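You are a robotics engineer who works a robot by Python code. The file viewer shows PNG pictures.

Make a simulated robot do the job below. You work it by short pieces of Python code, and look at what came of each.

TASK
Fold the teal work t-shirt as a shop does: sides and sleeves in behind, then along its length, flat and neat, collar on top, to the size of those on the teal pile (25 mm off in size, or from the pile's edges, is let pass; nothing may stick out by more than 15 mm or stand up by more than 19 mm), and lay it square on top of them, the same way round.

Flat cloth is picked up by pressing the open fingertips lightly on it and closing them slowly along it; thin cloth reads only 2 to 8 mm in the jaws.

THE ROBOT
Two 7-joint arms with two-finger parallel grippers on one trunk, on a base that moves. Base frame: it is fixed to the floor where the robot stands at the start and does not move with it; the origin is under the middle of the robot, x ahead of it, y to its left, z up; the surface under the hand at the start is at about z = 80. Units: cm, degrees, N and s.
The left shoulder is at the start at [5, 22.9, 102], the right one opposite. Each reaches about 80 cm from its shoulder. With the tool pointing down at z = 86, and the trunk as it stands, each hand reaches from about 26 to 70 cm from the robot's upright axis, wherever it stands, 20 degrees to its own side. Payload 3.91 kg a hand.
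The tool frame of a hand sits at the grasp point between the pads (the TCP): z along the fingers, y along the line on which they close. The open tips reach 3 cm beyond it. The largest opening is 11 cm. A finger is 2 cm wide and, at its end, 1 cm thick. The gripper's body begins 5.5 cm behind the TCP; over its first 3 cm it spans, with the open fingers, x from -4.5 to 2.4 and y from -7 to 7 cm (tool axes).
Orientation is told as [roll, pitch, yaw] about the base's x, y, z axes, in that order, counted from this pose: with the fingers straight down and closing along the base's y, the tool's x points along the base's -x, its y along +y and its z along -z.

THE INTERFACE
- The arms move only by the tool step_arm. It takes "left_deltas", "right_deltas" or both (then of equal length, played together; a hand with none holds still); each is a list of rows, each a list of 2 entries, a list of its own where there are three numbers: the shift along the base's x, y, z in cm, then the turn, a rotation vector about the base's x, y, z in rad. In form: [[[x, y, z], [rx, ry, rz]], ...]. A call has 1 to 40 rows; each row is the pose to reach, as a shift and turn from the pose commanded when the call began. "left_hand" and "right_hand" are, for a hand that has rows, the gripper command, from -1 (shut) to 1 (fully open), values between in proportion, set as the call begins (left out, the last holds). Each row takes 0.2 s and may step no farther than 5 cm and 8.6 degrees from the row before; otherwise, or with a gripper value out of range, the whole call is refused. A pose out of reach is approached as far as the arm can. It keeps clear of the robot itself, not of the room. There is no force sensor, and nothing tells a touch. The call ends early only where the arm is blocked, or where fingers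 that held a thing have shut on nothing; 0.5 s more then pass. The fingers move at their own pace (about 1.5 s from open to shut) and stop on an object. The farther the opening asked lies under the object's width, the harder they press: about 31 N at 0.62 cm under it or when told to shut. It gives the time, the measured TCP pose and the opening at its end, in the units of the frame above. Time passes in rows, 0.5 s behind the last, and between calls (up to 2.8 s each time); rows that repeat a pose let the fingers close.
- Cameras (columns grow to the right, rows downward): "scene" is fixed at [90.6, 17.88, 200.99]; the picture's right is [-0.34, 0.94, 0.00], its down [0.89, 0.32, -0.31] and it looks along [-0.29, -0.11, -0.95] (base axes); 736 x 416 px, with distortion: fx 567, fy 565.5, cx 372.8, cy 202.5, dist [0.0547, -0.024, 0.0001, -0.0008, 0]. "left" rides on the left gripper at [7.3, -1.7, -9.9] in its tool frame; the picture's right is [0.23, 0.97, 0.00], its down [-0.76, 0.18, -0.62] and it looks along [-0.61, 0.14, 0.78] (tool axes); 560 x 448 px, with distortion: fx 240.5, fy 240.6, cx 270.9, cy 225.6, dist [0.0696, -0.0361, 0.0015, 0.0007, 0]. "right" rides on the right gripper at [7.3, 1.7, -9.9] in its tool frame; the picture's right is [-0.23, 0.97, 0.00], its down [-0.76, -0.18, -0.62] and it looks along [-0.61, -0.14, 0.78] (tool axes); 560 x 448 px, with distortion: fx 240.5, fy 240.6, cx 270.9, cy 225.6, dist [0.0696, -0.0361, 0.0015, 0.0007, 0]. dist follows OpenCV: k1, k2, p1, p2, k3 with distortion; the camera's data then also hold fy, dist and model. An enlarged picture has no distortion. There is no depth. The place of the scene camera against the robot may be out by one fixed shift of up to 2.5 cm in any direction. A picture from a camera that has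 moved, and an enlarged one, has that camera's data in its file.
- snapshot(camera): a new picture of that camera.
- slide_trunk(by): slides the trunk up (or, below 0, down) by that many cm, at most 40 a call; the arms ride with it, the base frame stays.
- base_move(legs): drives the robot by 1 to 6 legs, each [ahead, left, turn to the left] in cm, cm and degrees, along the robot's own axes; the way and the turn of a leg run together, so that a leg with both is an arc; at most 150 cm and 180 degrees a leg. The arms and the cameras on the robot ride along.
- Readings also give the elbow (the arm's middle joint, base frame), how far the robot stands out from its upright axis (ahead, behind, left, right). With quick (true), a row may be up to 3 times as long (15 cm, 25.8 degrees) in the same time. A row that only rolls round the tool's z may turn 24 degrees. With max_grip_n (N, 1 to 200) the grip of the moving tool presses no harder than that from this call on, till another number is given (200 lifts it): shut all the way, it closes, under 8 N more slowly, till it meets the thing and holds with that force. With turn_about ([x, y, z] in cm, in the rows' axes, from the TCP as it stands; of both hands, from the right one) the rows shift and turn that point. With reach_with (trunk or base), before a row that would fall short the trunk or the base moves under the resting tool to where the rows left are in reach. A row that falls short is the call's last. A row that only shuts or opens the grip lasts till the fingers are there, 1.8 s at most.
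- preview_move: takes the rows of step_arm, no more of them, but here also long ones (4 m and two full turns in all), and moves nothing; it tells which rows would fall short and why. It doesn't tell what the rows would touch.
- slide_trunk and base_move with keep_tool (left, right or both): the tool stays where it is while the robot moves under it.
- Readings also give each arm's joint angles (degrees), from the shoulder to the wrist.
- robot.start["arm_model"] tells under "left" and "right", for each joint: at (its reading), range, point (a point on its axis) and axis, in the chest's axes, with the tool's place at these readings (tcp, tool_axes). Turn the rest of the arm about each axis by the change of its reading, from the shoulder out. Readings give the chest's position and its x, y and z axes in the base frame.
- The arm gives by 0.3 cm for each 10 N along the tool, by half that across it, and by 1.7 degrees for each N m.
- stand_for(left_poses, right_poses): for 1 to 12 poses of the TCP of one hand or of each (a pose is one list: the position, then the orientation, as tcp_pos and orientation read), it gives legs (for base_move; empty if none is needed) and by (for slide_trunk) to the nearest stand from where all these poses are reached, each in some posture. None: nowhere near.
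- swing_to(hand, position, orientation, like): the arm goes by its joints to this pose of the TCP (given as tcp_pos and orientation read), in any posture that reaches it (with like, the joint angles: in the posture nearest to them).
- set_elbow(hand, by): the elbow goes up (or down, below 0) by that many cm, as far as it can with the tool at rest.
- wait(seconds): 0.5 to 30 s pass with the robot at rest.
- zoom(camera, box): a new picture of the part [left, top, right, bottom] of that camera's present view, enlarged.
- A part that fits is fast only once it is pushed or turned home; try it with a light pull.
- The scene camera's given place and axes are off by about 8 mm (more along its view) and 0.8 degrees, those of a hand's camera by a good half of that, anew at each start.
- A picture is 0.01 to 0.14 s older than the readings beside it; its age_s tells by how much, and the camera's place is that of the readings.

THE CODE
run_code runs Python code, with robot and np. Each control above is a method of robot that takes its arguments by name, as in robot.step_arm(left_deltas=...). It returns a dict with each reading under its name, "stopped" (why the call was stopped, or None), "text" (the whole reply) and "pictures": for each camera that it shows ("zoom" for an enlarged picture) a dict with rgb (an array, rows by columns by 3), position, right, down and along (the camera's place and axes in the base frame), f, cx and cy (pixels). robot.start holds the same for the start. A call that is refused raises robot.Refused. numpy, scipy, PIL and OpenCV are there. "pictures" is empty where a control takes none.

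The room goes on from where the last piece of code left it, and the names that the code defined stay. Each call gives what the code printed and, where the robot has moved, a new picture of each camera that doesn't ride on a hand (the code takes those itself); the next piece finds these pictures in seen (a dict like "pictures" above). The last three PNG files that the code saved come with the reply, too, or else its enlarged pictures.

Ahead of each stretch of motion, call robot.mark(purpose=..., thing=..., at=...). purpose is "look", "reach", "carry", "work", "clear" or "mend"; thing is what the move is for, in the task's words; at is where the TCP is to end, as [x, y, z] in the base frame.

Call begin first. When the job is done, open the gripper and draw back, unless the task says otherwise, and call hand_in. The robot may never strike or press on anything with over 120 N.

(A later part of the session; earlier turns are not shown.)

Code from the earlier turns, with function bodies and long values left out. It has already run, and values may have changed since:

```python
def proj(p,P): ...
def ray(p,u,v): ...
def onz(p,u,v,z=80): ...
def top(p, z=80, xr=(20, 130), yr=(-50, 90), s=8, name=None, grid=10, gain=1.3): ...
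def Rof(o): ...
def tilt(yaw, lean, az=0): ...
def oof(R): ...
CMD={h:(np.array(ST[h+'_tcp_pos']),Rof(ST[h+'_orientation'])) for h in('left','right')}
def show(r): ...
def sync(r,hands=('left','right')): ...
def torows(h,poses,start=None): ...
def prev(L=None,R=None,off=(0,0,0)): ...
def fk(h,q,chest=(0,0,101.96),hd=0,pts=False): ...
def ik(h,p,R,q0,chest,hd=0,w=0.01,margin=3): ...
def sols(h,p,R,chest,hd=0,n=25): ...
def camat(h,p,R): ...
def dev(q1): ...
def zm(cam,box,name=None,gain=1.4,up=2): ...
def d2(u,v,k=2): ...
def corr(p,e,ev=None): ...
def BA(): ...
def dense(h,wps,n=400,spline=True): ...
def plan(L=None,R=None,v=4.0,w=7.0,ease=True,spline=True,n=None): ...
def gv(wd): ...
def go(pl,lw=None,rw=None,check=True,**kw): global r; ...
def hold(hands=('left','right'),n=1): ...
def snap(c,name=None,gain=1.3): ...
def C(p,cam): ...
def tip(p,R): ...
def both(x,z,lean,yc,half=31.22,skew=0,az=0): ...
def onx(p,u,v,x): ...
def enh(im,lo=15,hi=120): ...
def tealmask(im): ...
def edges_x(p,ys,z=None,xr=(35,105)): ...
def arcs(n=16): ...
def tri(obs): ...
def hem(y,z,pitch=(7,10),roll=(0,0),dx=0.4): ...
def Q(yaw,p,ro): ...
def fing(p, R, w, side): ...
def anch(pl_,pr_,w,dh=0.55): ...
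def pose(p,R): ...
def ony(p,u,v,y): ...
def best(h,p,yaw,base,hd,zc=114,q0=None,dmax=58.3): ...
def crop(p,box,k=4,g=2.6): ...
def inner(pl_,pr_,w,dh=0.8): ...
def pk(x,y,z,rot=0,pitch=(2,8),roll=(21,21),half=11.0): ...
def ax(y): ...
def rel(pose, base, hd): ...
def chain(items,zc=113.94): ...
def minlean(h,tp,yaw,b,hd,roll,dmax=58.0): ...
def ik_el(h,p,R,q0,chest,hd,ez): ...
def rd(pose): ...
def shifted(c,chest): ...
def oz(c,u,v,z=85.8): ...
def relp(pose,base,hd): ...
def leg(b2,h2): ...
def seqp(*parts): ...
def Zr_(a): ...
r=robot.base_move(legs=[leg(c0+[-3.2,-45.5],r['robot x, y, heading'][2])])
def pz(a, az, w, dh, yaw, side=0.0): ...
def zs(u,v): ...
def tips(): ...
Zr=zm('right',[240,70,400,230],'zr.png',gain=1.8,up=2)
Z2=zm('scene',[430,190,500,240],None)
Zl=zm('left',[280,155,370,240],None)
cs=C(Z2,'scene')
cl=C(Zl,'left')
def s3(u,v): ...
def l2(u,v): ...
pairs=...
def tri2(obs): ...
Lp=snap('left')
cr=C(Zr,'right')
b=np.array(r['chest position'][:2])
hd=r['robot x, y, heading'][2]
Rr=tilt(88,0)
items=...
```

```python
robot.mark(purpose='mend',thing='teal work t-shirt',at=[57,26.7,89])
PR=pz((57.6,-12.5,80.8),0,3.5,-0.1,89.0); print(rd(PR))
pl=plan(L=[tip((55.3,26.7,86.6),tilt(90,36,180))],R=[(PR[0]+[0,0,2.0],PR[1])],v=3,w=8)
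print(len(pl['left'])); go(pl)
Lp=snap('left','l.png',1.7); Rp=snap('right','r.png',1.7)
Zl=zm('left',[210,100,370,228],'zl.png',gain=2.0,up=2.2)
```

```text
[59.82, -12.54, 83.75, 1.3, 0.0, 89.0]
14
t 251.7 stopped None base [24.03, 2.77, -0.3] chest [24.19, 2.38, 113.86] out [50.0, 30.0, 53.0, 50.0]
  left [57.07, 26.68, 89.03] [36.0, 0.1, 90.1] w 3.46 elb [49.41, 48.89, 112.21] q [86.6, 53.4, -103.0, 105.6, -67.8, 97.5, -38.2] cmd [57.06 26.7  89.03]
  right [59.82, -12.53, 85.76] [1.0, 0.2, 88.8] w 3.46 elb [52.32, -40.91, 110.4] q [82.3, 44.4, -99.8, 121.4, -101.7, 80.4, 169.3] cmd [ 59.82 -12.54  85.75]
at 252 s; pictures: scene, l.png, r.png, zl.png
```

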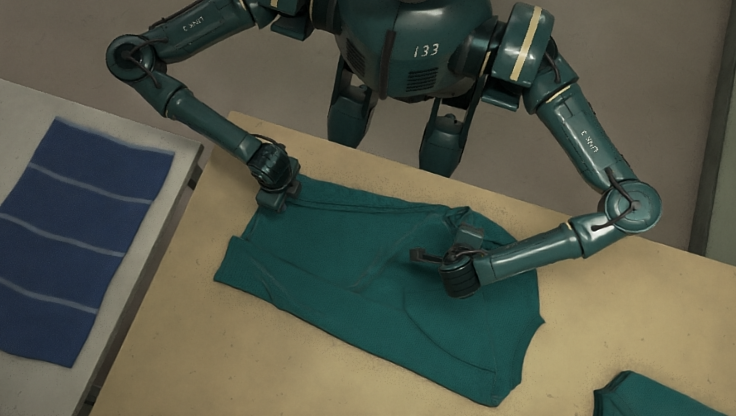

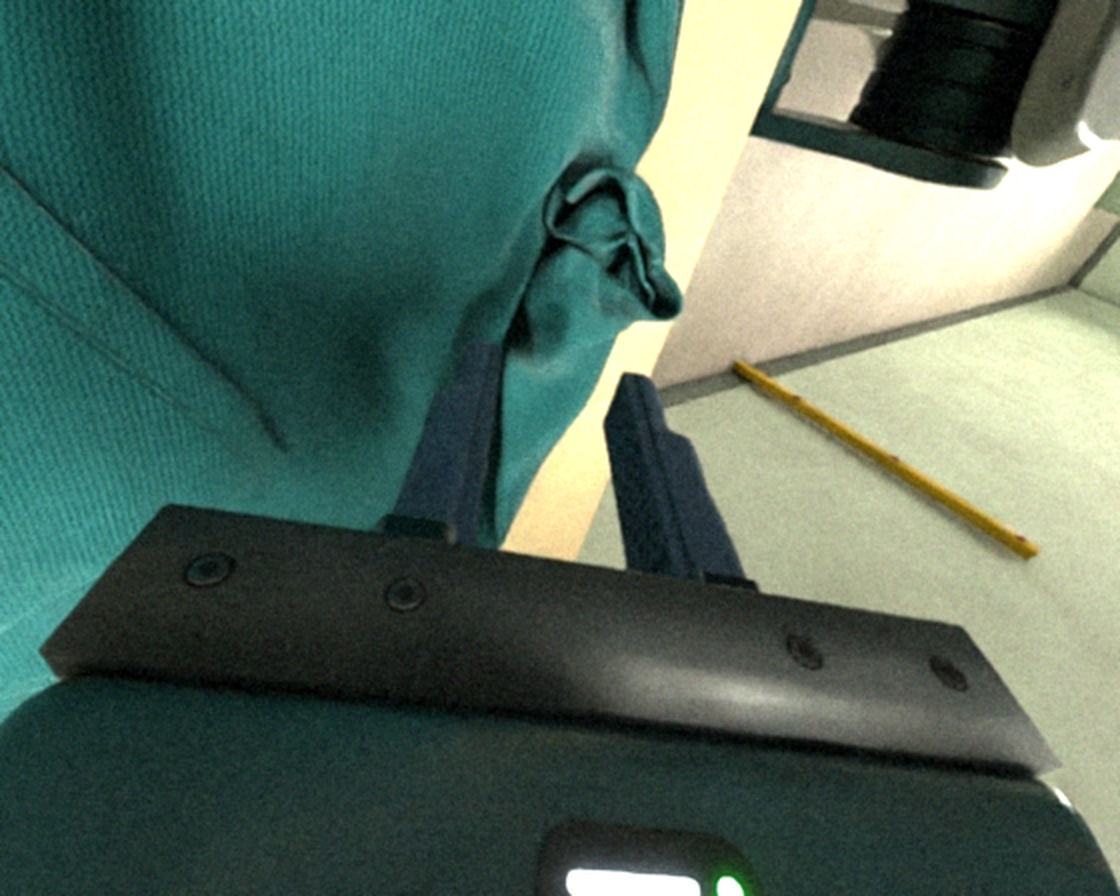

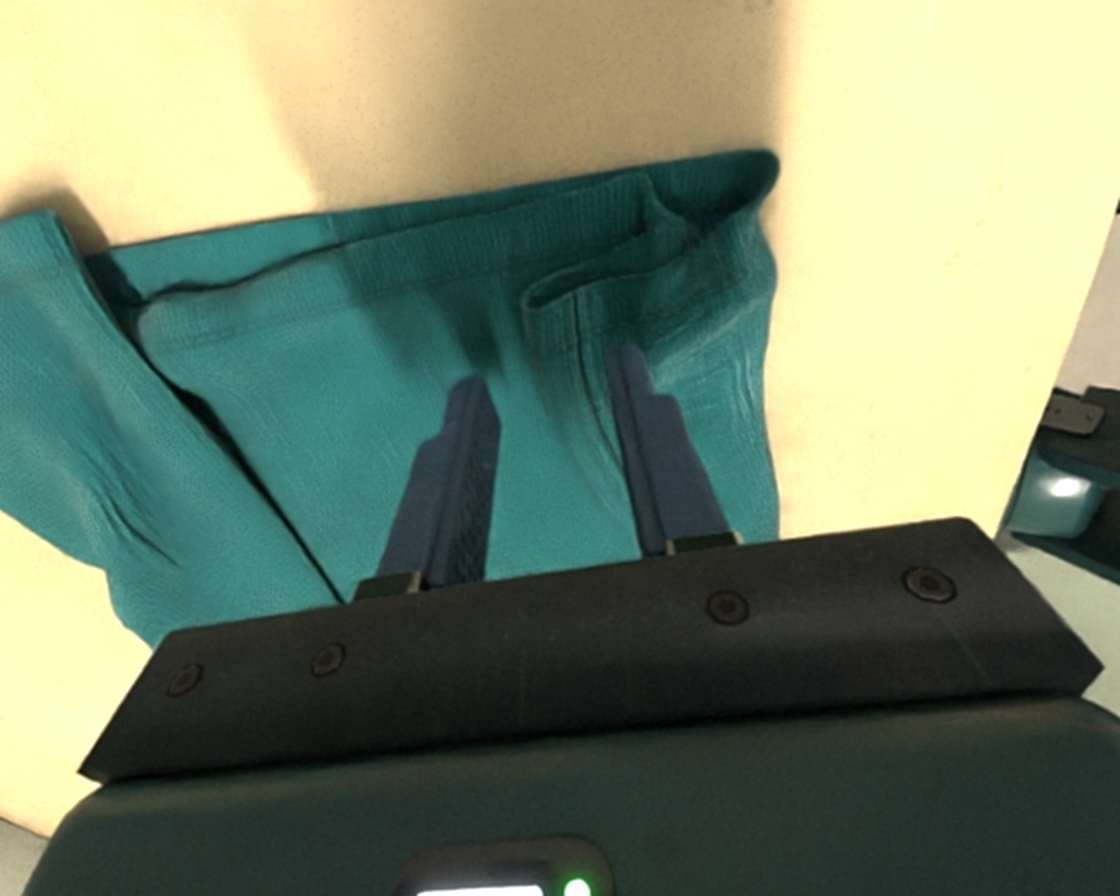

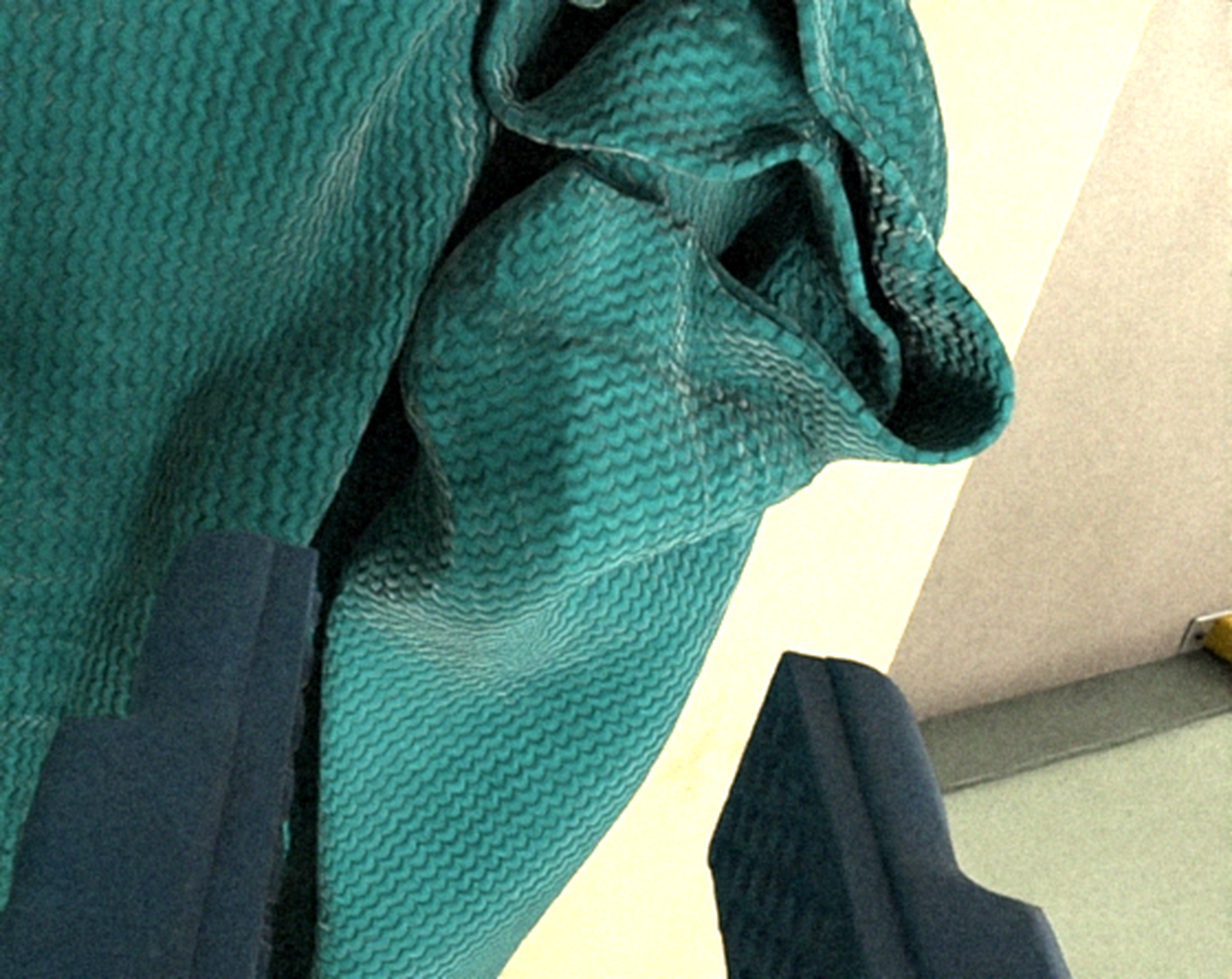

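```python
cl2=C(Zl,'left')
def l22(u,v): return ((u+.5)/2.2-.5,(v+.5)/2.2-.5)
for k,b in {'corner':(577,163),'apex':(410,345),'notch':(452,520),'loop2':(490,110)}.items():
    a0,b0=pairs[k]
    print(k,tri2([(cl,l2(*b0)),(cl2,l22(*b))]),tri2([(cs,s3(*a0)),(cl,l2(*b0)),(cl2,l22(*b))]))
# ridge: curve matching between two left views
c1=np.array([l2(*q) for q in [(150,0),(260,85),(380,165),(470,215),(540,245),(600,310)]])
t=np.linspace(0,1,400); c1=np.stack([np.interp(t,np.linspace(0,1,len(c1)),c1[:,i]) for i in (0,1)],1)
for b in [(470,195),(430,275),(400,355),(360,440),(318,535)]:
    best=min((tri2([(cl,tuple(q)),(cl2,l22(*b))]) for q in c1),key=lambda x:sum(x[1])); print('ridge',b,best)
for h in('left','right'):
    p,R=CMD[h]; u=R.apply([0,1,0]); tt=p+3*R.apply([0,0,-1]); print(h,(tt+2.15*u).round(2),(tt-2.15*u).round(2))
crr=C(Rp,'right')
print('flap corner',tri2([(cr,l2(305,425)),(crr,l2(525,300))]),'seam',tri2([(cr,l2(410,408)),(crr,l2(576,292))]),'crease',tri2([(cr,l2(790,128)),(crr,l2(765,150))]),'inner',tri2([(cr,l2(550,175)),(crr,l2(645,172))]))
```

```text
corner (array([52.43, 24.05, 83.03]), [0.26, 0.26]) (array([52.57, 24.12, 83.16]), [0.15, 0.32, 0.22])
apex (array([53.45, 26.03, 82.38]), [0.15, 0.15]) (array([53.62, 26.21, 82.53]), [0.38, 0.29, 0.22])
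notch (array([53.19, 27.45, 83.21]), [0.11, 0.11]) (array([53.33, 27.45, 83.3 ]), [0.15, 0.19, 0.06])
loop2 (array([52.77, 24.  , 81.96]), [0.17, 0.17]) (array([52.86, 24.05, 82.05]), [0.11, 0.21, 0.14])
ridge (470, 195) (array([52.72, 24.91, 81.65]), [0.0, 0.0])
ridge (430, 275) (array([53.02, 25.67, 81.69]), [0.0, 0.0])
ridge (400, 355) (array([53.24, 26.43, 81.77]), [0.0, 0.0])
ridge (360, 440) (array([53.52, 27.31, 81.79]), [0.0, 0.0])
ridge (318, 535) (array([53.93, 28.24, 81.96]), [0.0, 0.0])
left [53.56 26.7  87.86] [57.04 26.7  85.34]
right [ 57.6 -12.5  82.8] [ 61.9  -12.58  82.7 ]
flap corner (array([ 60.24, -14.24,  80.54]), [0.0, 0.0]) seam (array([ 58.56, -16.63,  87.32]), [0.0, 0.0]) crease (array([ 52.89, -16.35,  80.12]), [0.01, 0.01]) inner (array([ 56.24, -16.88,  81.18]), [0.02, 0.02])
at 252 s; pictures: none, as the robot has not moved
```

```python
robot.mark(purpose='mend',thing='teal work t-shirt',at=[55,26.4,84.5])
RL=tilt(90,36,180); u=np.array([-np.cos(np.radians(36)),0,np.sin(np.radians(36))])
def Lw(a,w): return tip(np.array(a,float)+(w/2+0.4)*u,RL)
aL=(53.45,26.4,81.7); aR=(57.6,-12.5,80.8)
PR=pz(aR,0,3.5,-0.1,89.0)
pl=plan(L=[Lw((55.3,26.4,82.5),3.5),Lw(aL,3.5)],R=[(PR[0]+[0,0,0.7],PR[1]),PR],v=1.3)
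go(pl)
Lp=snap('left',None); Rp=snap('right','r.png',1.7)
Zl=zm('left',[200,110,360,238],'zl.png',gain=2.0,up=2.2)
```

```text
t 253.4 stopped None base [24.03, 2.76, -0.3] chest [24.18, 2.38, 113.86] out [46.0, 30.0, 54.0, 50.0]
  left [53.42, 26.36, 85.38] [35.9, 0.0, 90.3] w 3.46 elb [48.2, 49.7, 110.6] q [81.9, 55.7, -105.1, 111.5, -72.5, 91.8, -35.4] cmd [53.47 26.4  85.39]
  right [59.85, -12.5, 83.75] [1.0, 0.2, 88.9] w 3.46 elb [52.3, -40.7, 109.41] q [80.0, 43.8, -101.0, 119.9, -104.5, 78.6, 169.1] cmd [ 59.82 -12.54  83.75]
at 254 s; pictures: scene, r.png, zl.png
```

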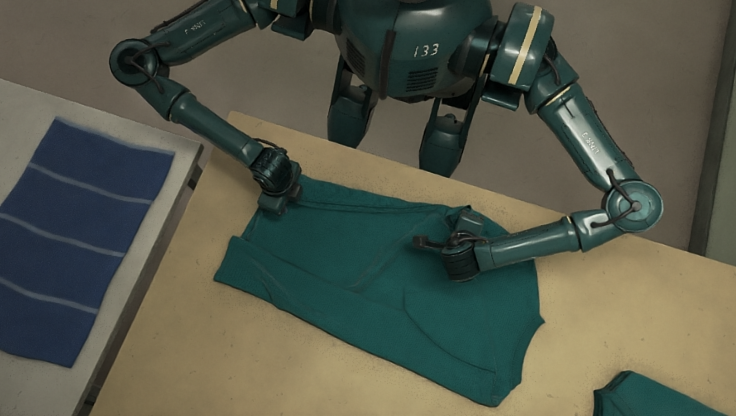

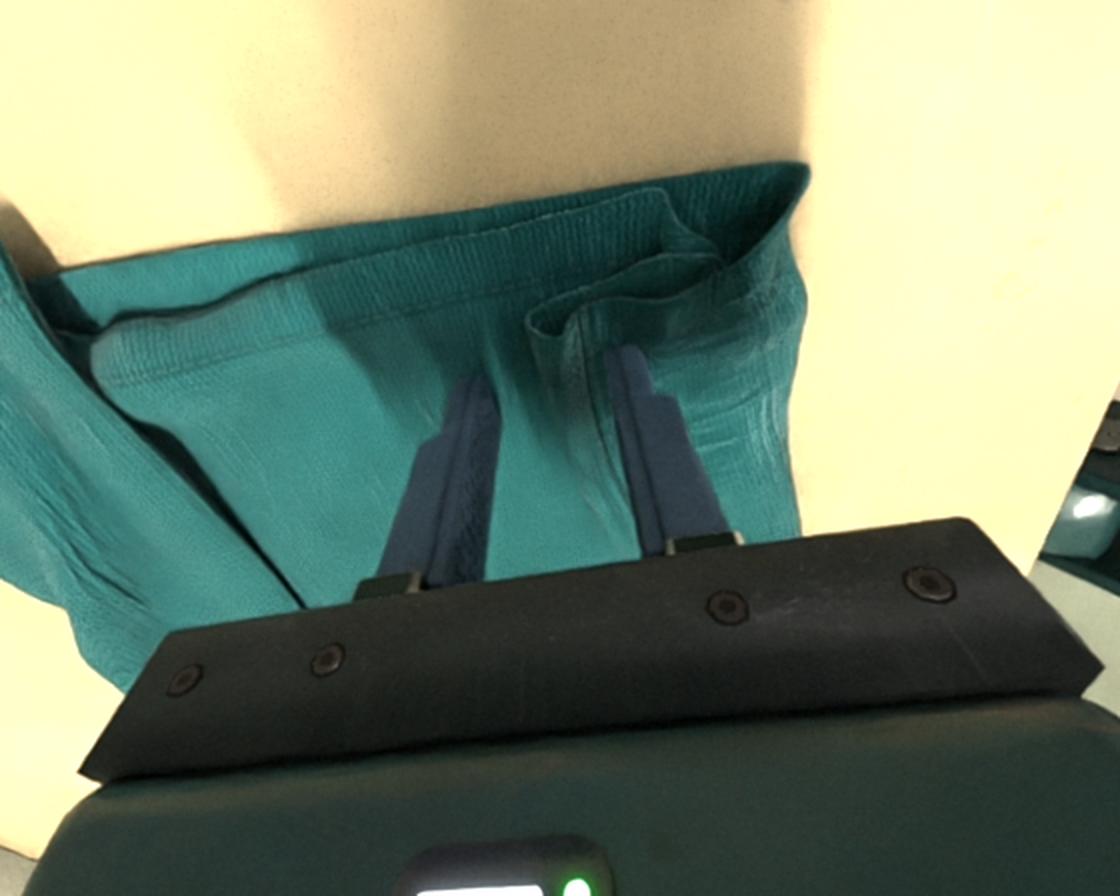

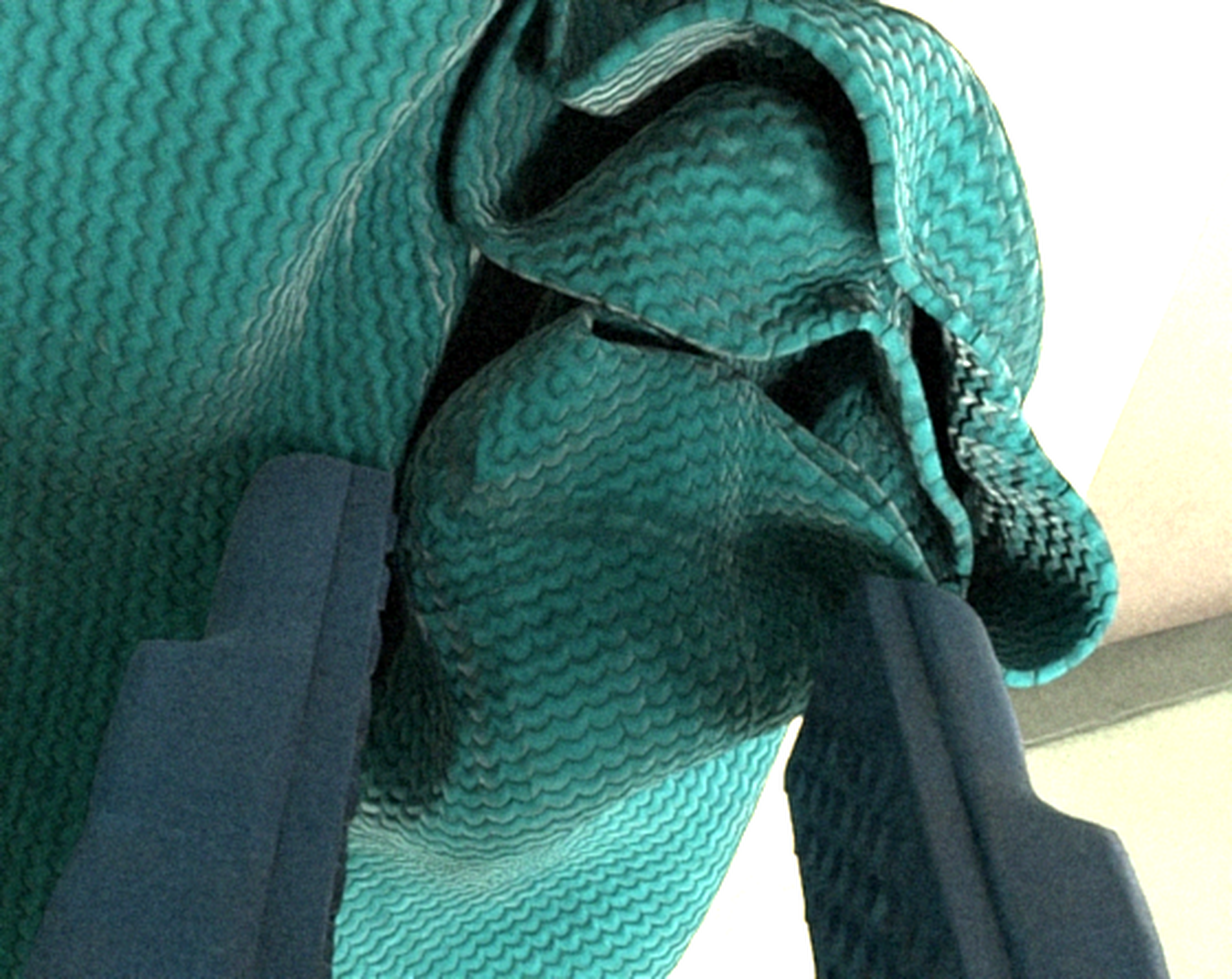

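```python
cl3=C(Zl,'left')
p,R=CMD['left']; tt=p+3*R.apply([0,0,-1]); d=R.apply([0,0,-1]); yv=R.apply([0,1,0]); xv=R.apply([-1,0,0])
for k,(b2,b3) in {'corner':((577,163),(590,315)),'apex':((410,345),(408,500)),'notch':((452,520),(452,740)),'loop2':((490,110),(470,232)),'valley':((690,240),(745,372)),'toploop':((1012,400),(1115,595)),'bump':((810,155),(868,318))}.items():
    x,e=tri2([(cl2,l22(*b2)),(cl3,l22(*b3))]); print(k,x,e,'beyond tips',round((x-tt)@d,2),'across',round((x-tt)@yv,2),'x',round((x-tt)@xv,2))
for k,uv in {'lower tip inner':(392,470),'upper tip inner':(865,577)}.items():
    rr=ray(cl3,*l22(*uv)); s=((tt-cl3['position'])@d)/(rr@d); x=cl3['position']+s*rr; print(k,x.round(2),round((x-tt)@yv,2),round((x-tt)@xv,2))
```

```text
corner [52.01 24.36 82.36] [0.09, 0.09] beyond tips 0.31 across -0.6 x 2.04
apex [51.57 27.21 80.06] [0.15, 0.15] beyond tips 2.43 across -1.59 x -0.81
notch [52.62 27.87 82.64] [0.15, 0.15] beyond tips -0.27 across -0.93 x -1.47
loop2 [51.98 24.41 80.83] [0.04, 0.04] beyond tips 1.57 across -1.47 x 1.99
valley [49.45 25.36 81.63] [0.11, 0.11] beyond tips 2.41 across 1.04 x 1.04
toploop [48.48 25.43 85.39] [0.02, 0.02] beyond tips -0.06 across 4.04 x 0.97
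bump [51.21 23.53 84.28] [0.02, 0.02] beyond tips -0.77 across 1.18 x 2.87
lower tip inner [53.08 25.76 81.97] -1.7 0.64
upper tip inner [50.03 25.78 84.19] 2.08 0.62
at 254 s; pictures: none, as the robot has not moved
```

```python
aL2=np.array(aL)+0.35*d
go(plan(L=[Lw(aL2,1.9)],R=[pz(aR,0,1.9,-0.07,89.0)],n=2,ease=False),lw=1.9,rw=1.9)
go(plan(L=[Lw(aL2,0.3)],R=[pz(aR,0,0.3,-0.03,89.0)],n=2,ease=False),lw=0,rw=0)
tL=tips()['left']; tR=tips()['right']
go(plan(L=[tip(tL+[1.6,0.5,4.0],tilt(93,34,180))],R=[tip(tR+[0.3,-0.3,1.8],tilt(89,2,180))],v=1.5))
Lp=snap('left','l.png',1.7); Rp=snap('right','r.png',1.7)
Z2=zm('scene',[400,180,540,280],'zs.png',gain=2.6,up=2)
```

```text
t 254.3 stopped None base [24.03, 2.76, -0.3] chest [24.19, 2.38, 113.86] out [47.0, 30.0, 54.0, 50.0]
  left [53.9, 26.38, 84.59] [36.0, 0.0, 89.9] w 1.85 elb [48.59, 49.3, 110.3] q [81.0, 54.6, -105.3, 109.7, -73.2, 91.5, -36.6] cmd [53.92 26.4  84.64]
  right [59.08, -12.53, 83.8] [1.5, 0.4, 88.9] w 1.85 elb [52.22, -40.81, 109.3] q [79.8, 44.1, -101.1, 121.2, -104.5, 79.1, 170.0] cmd [ 59.03 -12.52  83.76]
t 255.2 stopped None base [24.03, 2.76, -0.3] chest [24.19, 2.37, 113.86] out [47.0, 30.0, 53.0, 50.0]
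  left [54.56, 26.35, 84.12] [36.0, 0.0, 89.9] w 0.38 elb [49.01, 49.01, 110.09] q [80.5, 53.6, -105.2, 107.8, -73.3, 91.4, -37.6] cmd [54.56 26.4  84.17]
  right [58.27, -12.57, 83.8] [1.7, -0.1, 88.9] w 0.24 elb [51.8, -41.21, 109.2] q [79.5, 44.9, -101.1, 122.8, -104.9, 78.9, 170.7] cmd [ 58.23 -12.51  83.78]
t 256.6 stopped None base [24.03, 2.77, -0.3] chest [24.18, 2.38, 113.86] out [48.0, 30.0, 54.0, 50.0]
  left [56.06, 26.84, 88.3] [33.9, -1.5, 92.4] w 0.32 elb [48.49, 49.61, 111.79] q [85.2, 55.4, -102.3, 109.1, -70.6, 95.7, -34.0] cmd [56.08 26.9  88.23]
  right [58.54, -12.86, 85.64] [2.1, 0.0, 88.9] w 0.24 elb [51.7, -41.49, 110.1] q [81.3, 45.7, -99.4, 123.3, -101.6, 80.9, 169.8] cmd [ 58.55 -12.81  85.59]
at 257 s; pictures: scene, l.png, r.png, zs.png
```

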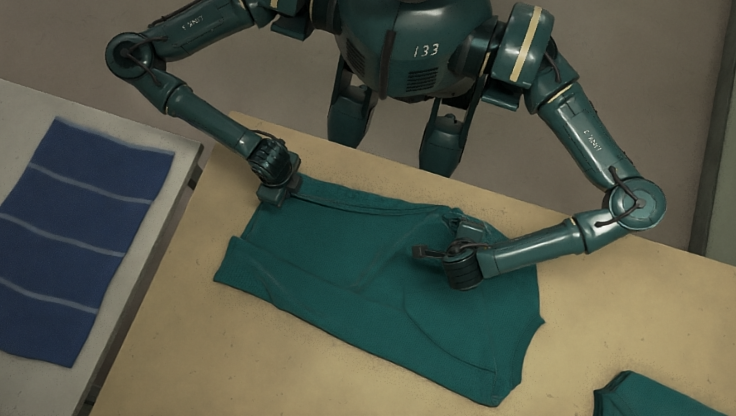

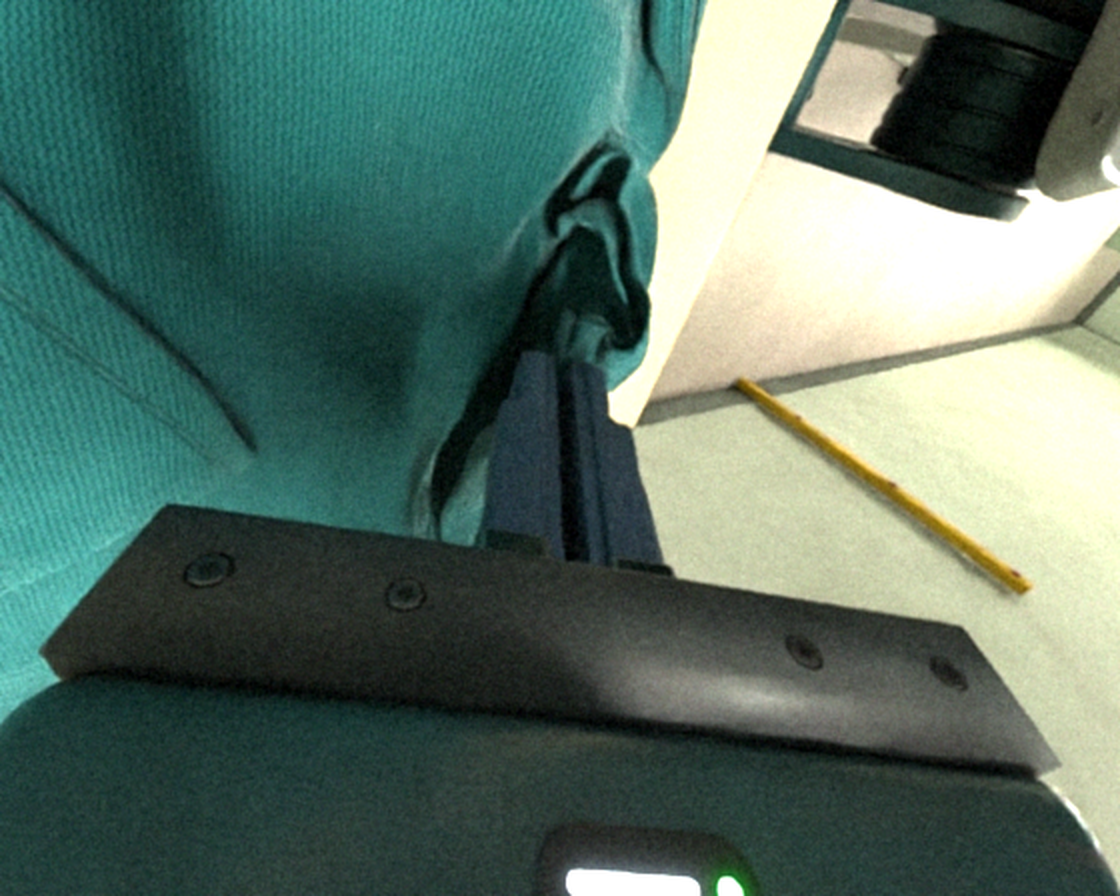

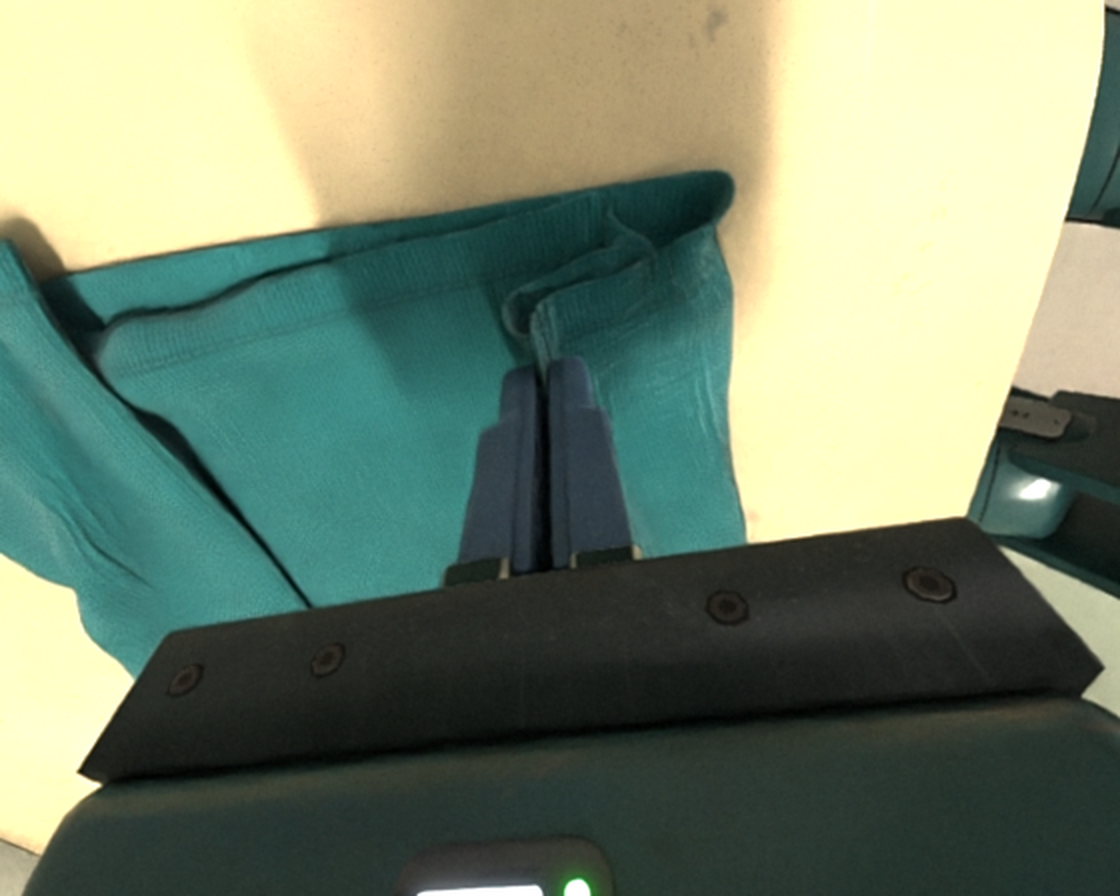

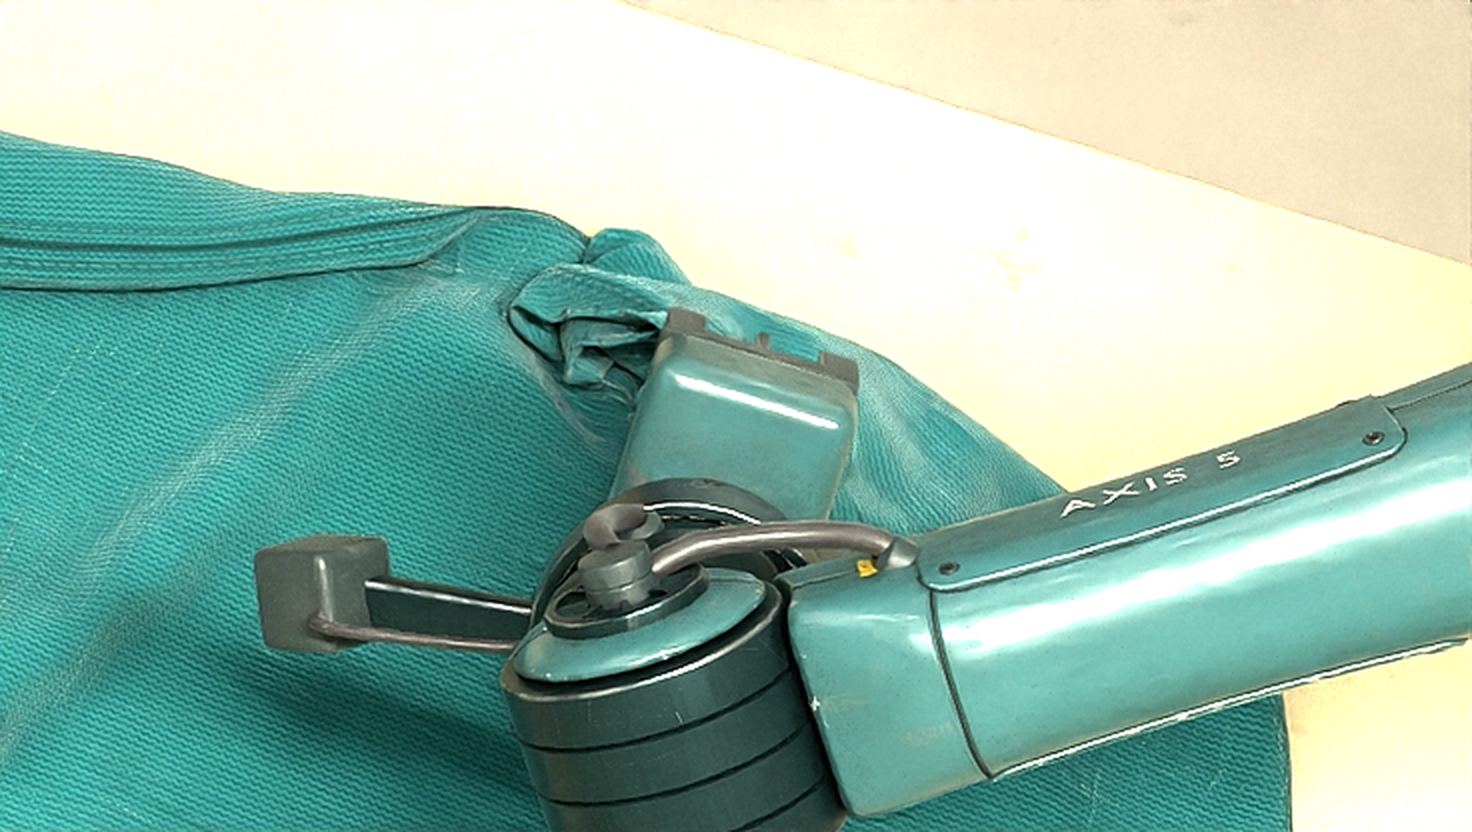

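```python
robot.mark(purpose='mend',thing='teal work t-shirt',at=[76,32,91])
L=[tip((56.5,30,92),tilt(102,30,192)),tip((63,32.3,95),tilt(118,26,208)),tip((70,32.3,93.3),tilt(132,23,222)),tip((74.5,31.8,88.5),tilt(140,20,230))]
R=[tip((59,-13.5,84),tilt(89,4,180)),tip((60.3,-14.3,85.3),tilt(89,7,180)),tip((61.8,-15,85.3),tilt(89,10,180)),tip((62.6,-15.3,84.3),tilt(89,12,180))]
pl=plan(L=L,R=R,v=2.2,w=6); print(len(pl['left'])); go(pl)
Lp=snap('left','l.png',1.7); Rp=snap('right','r.png',1.7)
Zs=zm('scene',[190,150,560,416],None); top(C(Zs,'scene'),80.9,(42,94),(-26,54),20,'t.png',grid=5,gain=2.2)
print(edges_x(C(Zs,'scene'),[42,40,35,30,25,20,15,10,5,0,-5,-10,-14],xr=(44,92)))
```

```text
15
t 260.5 stopped None base [24.03, 2.76, -0.3] chest [24.19, 2.38, 113.9] out [63.0, 30.0, 51.0, 50.0]
  left [75.15, 32.6, 91.27] [20.2, 0.1, 140.0] w 0.32 elb [51.21, 47.3, 113.5] q [89.7, 49.1, -98.7, 71.7, -68.1, 87.7, -19.1] cmd [75.16 32.59 91.32]
  right [63.27, -15.32, 87.26] [11.8, 0.2, 89.0] w 0.24 elb [52.29, -41.01, 111.2] q [83.9, 44.5, -97.3, 107.6, -87.1, 85.7, 153.5] cmd [ 63.22 -15.3   87.23]
[(42, np.float64(59.2), np.float64(85.2)), (40, np.float64(59.3), np.float64(85.7)), (35, np.float64(58.8), np.float64(81.5)), (30, np.float64(58.5), np.float64(84.7)), (25, np.float64(58.3), np.float64(84.3)), (20, np.float64(57.8), np.float64(84.1)), (15, np.float64(57.4), np.float64(84.1)), (10, np.float64(56.9), np.float64(83.8)), (5, np.float64(56.5), np.float64(83.1)), (0, np.float64(56.2), np.float64(82.4)), (-5, np.float64(55.9), np.float64(82.3)), (-10, np.float64(55.7), np.float64(81.8)), (-14, np.float64(55.3), np.float64(81.5))]
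at 261 s; pictures: scene, l.png, r.png, t.png
```

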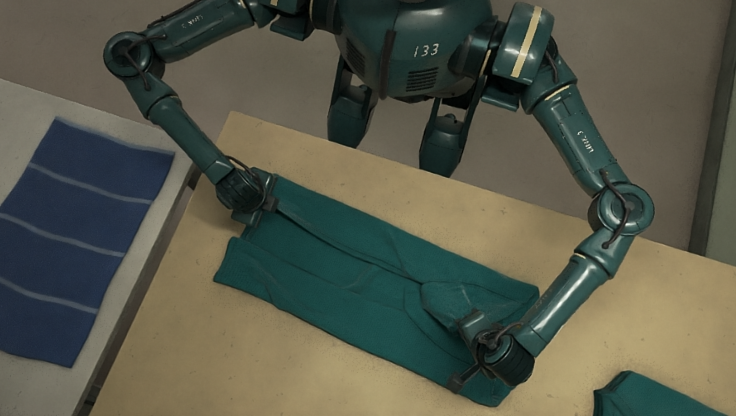

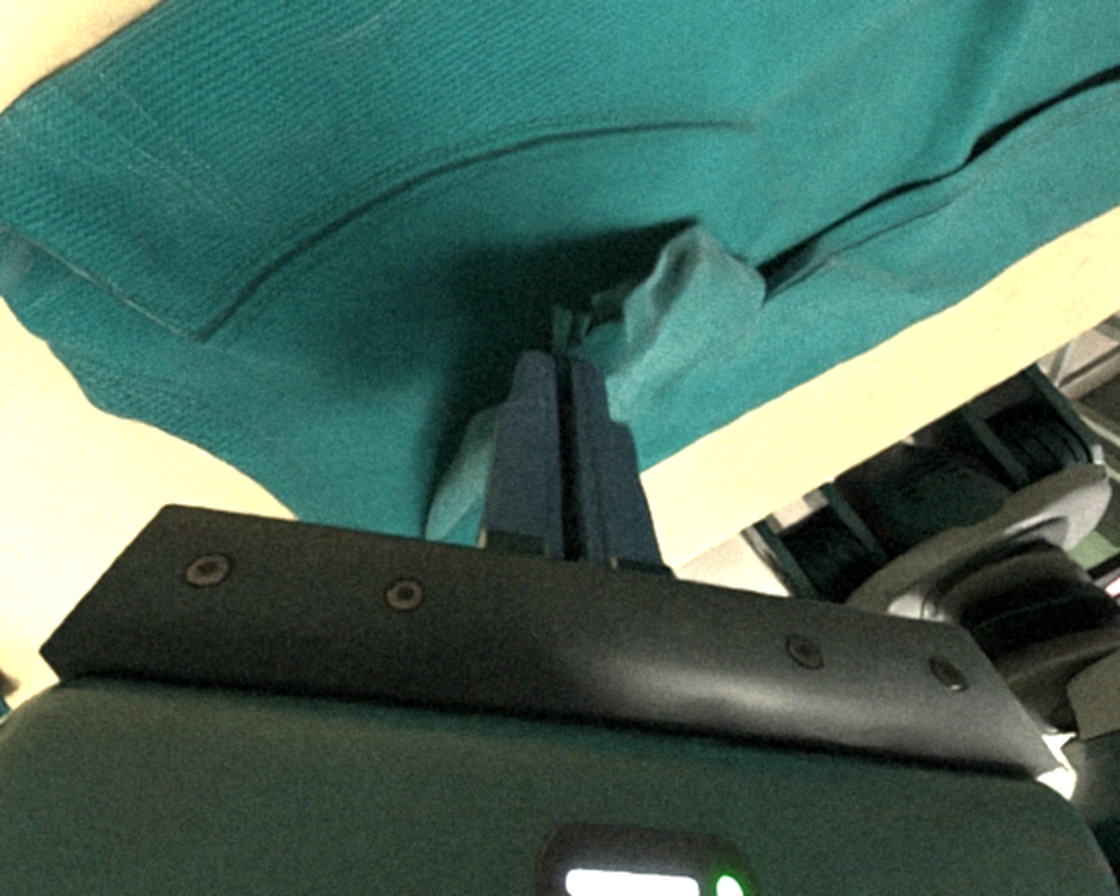

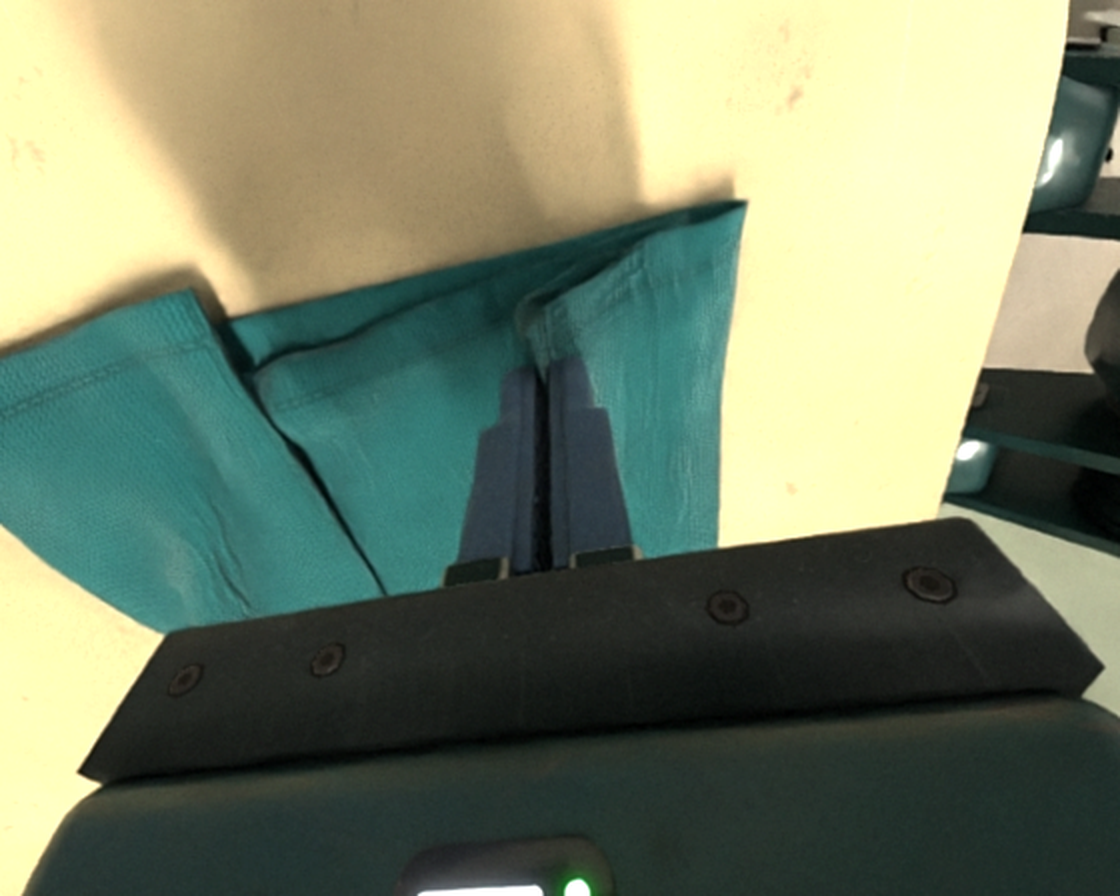

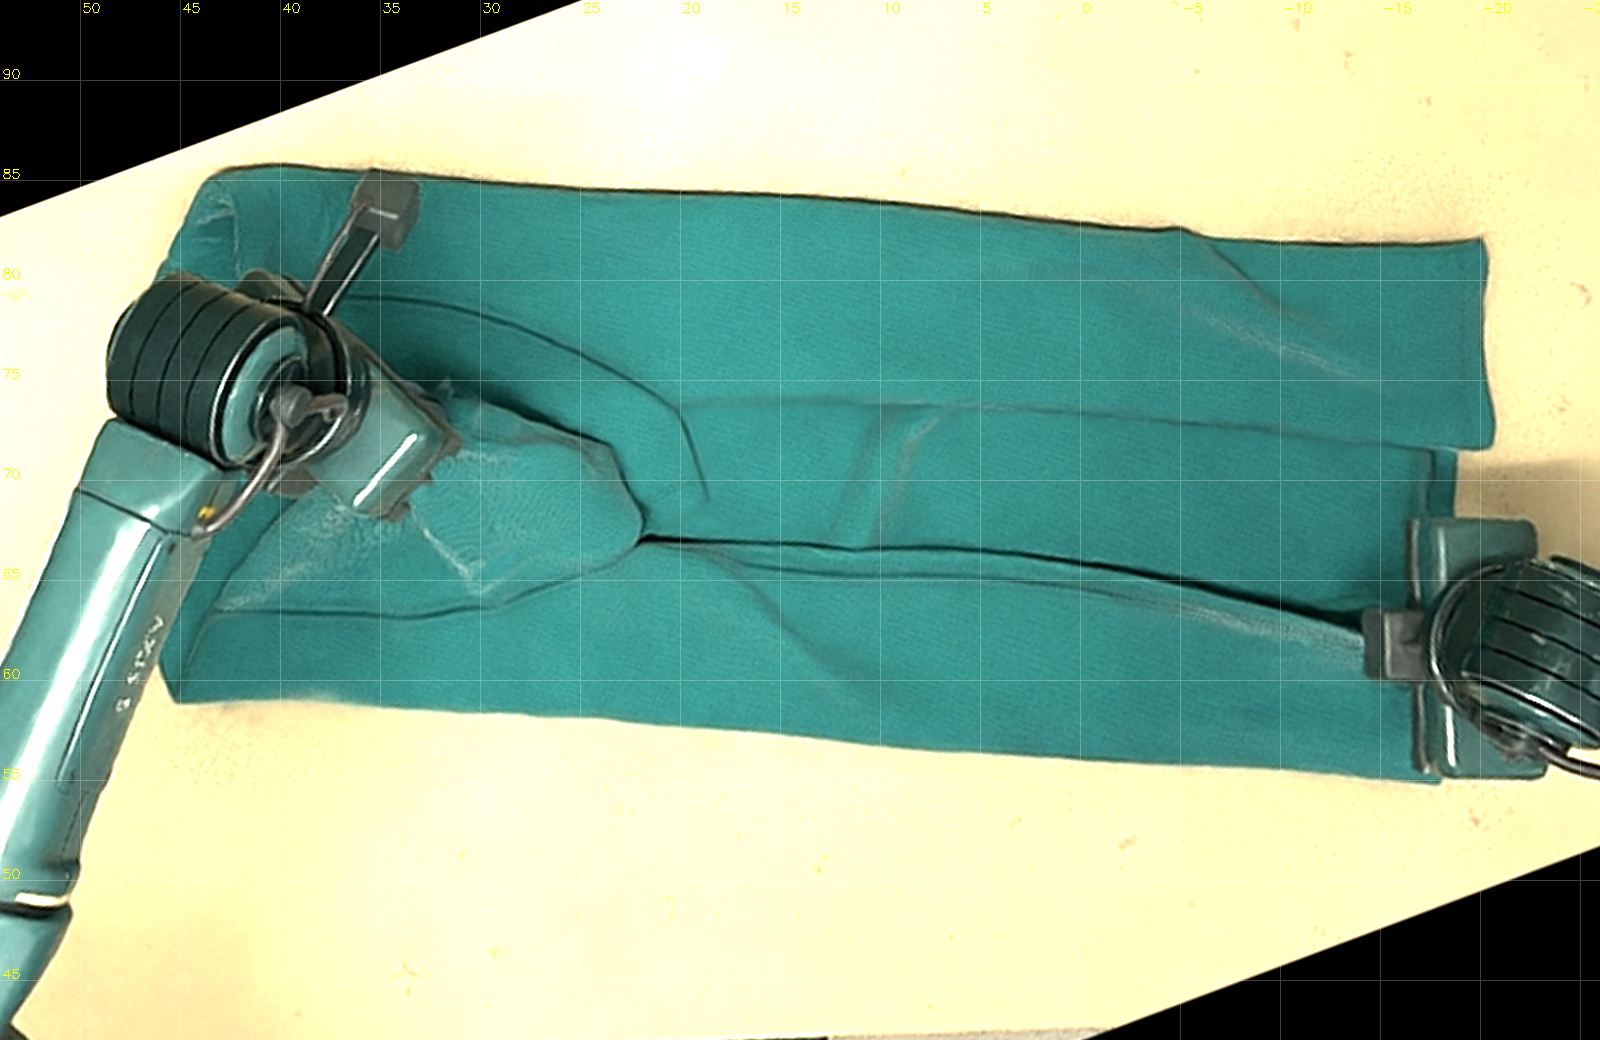

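```python
robot.mark(purpose='mend',thing='teal work t-shirt',at=[79.4,33.5,85])
L=[tip((77.3,32.4,85.3),tilt(143,20,233)),tip((78.8,32.8,82.2),tilt(145,20,235))]
R=[tip((63.8,-15.9,83.2),tilt(88,14,180)),tip((64.5,-16.4,82.0),tilt(88,16,180))]
pl=plan(L=L,R=R,v=1.6,w=6); print(len(pl['left'])); go(pl)
Lp=snap('left','l.png',1.7); Rp=snap('right','r.png',1.7)
Zs=zm('scene',[190,150,560,416],None); top(C(Zs,'scene'),80.9,(42,94),(-26,54),20,'t.png',grid=5,gain=2.2)
def wid(Zs,ys,xr=(44,92)): return ' '.join(f'{e[0]}:{e[1]}-{e[2]}({e[2]-e[1]:.1f})' for e in edges_x(C(Zs,'scene'),ys,xr=xr) if e)
print(wid(Zs,[42,40,35,30,25,20,15,10,5,0,-5,-10,-14]))
```

```text
7
t 262.2 stopped None base [24.03, 2.76, -0.3] chest [24.19, 2.37, 113.9] out [67.0, 30.0, 47.0, 49.0]
  left [79.26, 33.59, 84.98] [19.8, 0.0, 144.8] w 0.32 elb [54.2, 43.52, 110.21] q [82.2, 39.8, -98.5, 52.6, -68.2, 83.7, -25.5] cmd [79.39 33.64 85.02]
  right [65.27, -16.45, 84.85] [15.8, 0.6, 88.1] w 0.24 elb [52.99, -40.01, 110.0] q [81.4, 42.0, -98.0, 98.3, -85.3, 86.2, 147.5] cmd [ 65.33 -16.4   84.88]
42:60.0-85.3(25.3) 40:59.8-85.6(25.8) 35:59.5-85.2(25.7) 30:59.4-84.8(25.4) 25:59.3-84.3(25.0) 20:59.1-84.1(25.0) 15:59.0-84.1(25.1) 10:58.3-83.8(25.5) 5:58.0-83.1(25.1) 0:57.5-82.4(24.9) -5:56.9-82.3(25.4) -10:56.3-81.8(25.5) -14:55.9-81.6(25.7)
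at 262 s; pictures: scene, l.png, r.png, t.png
```

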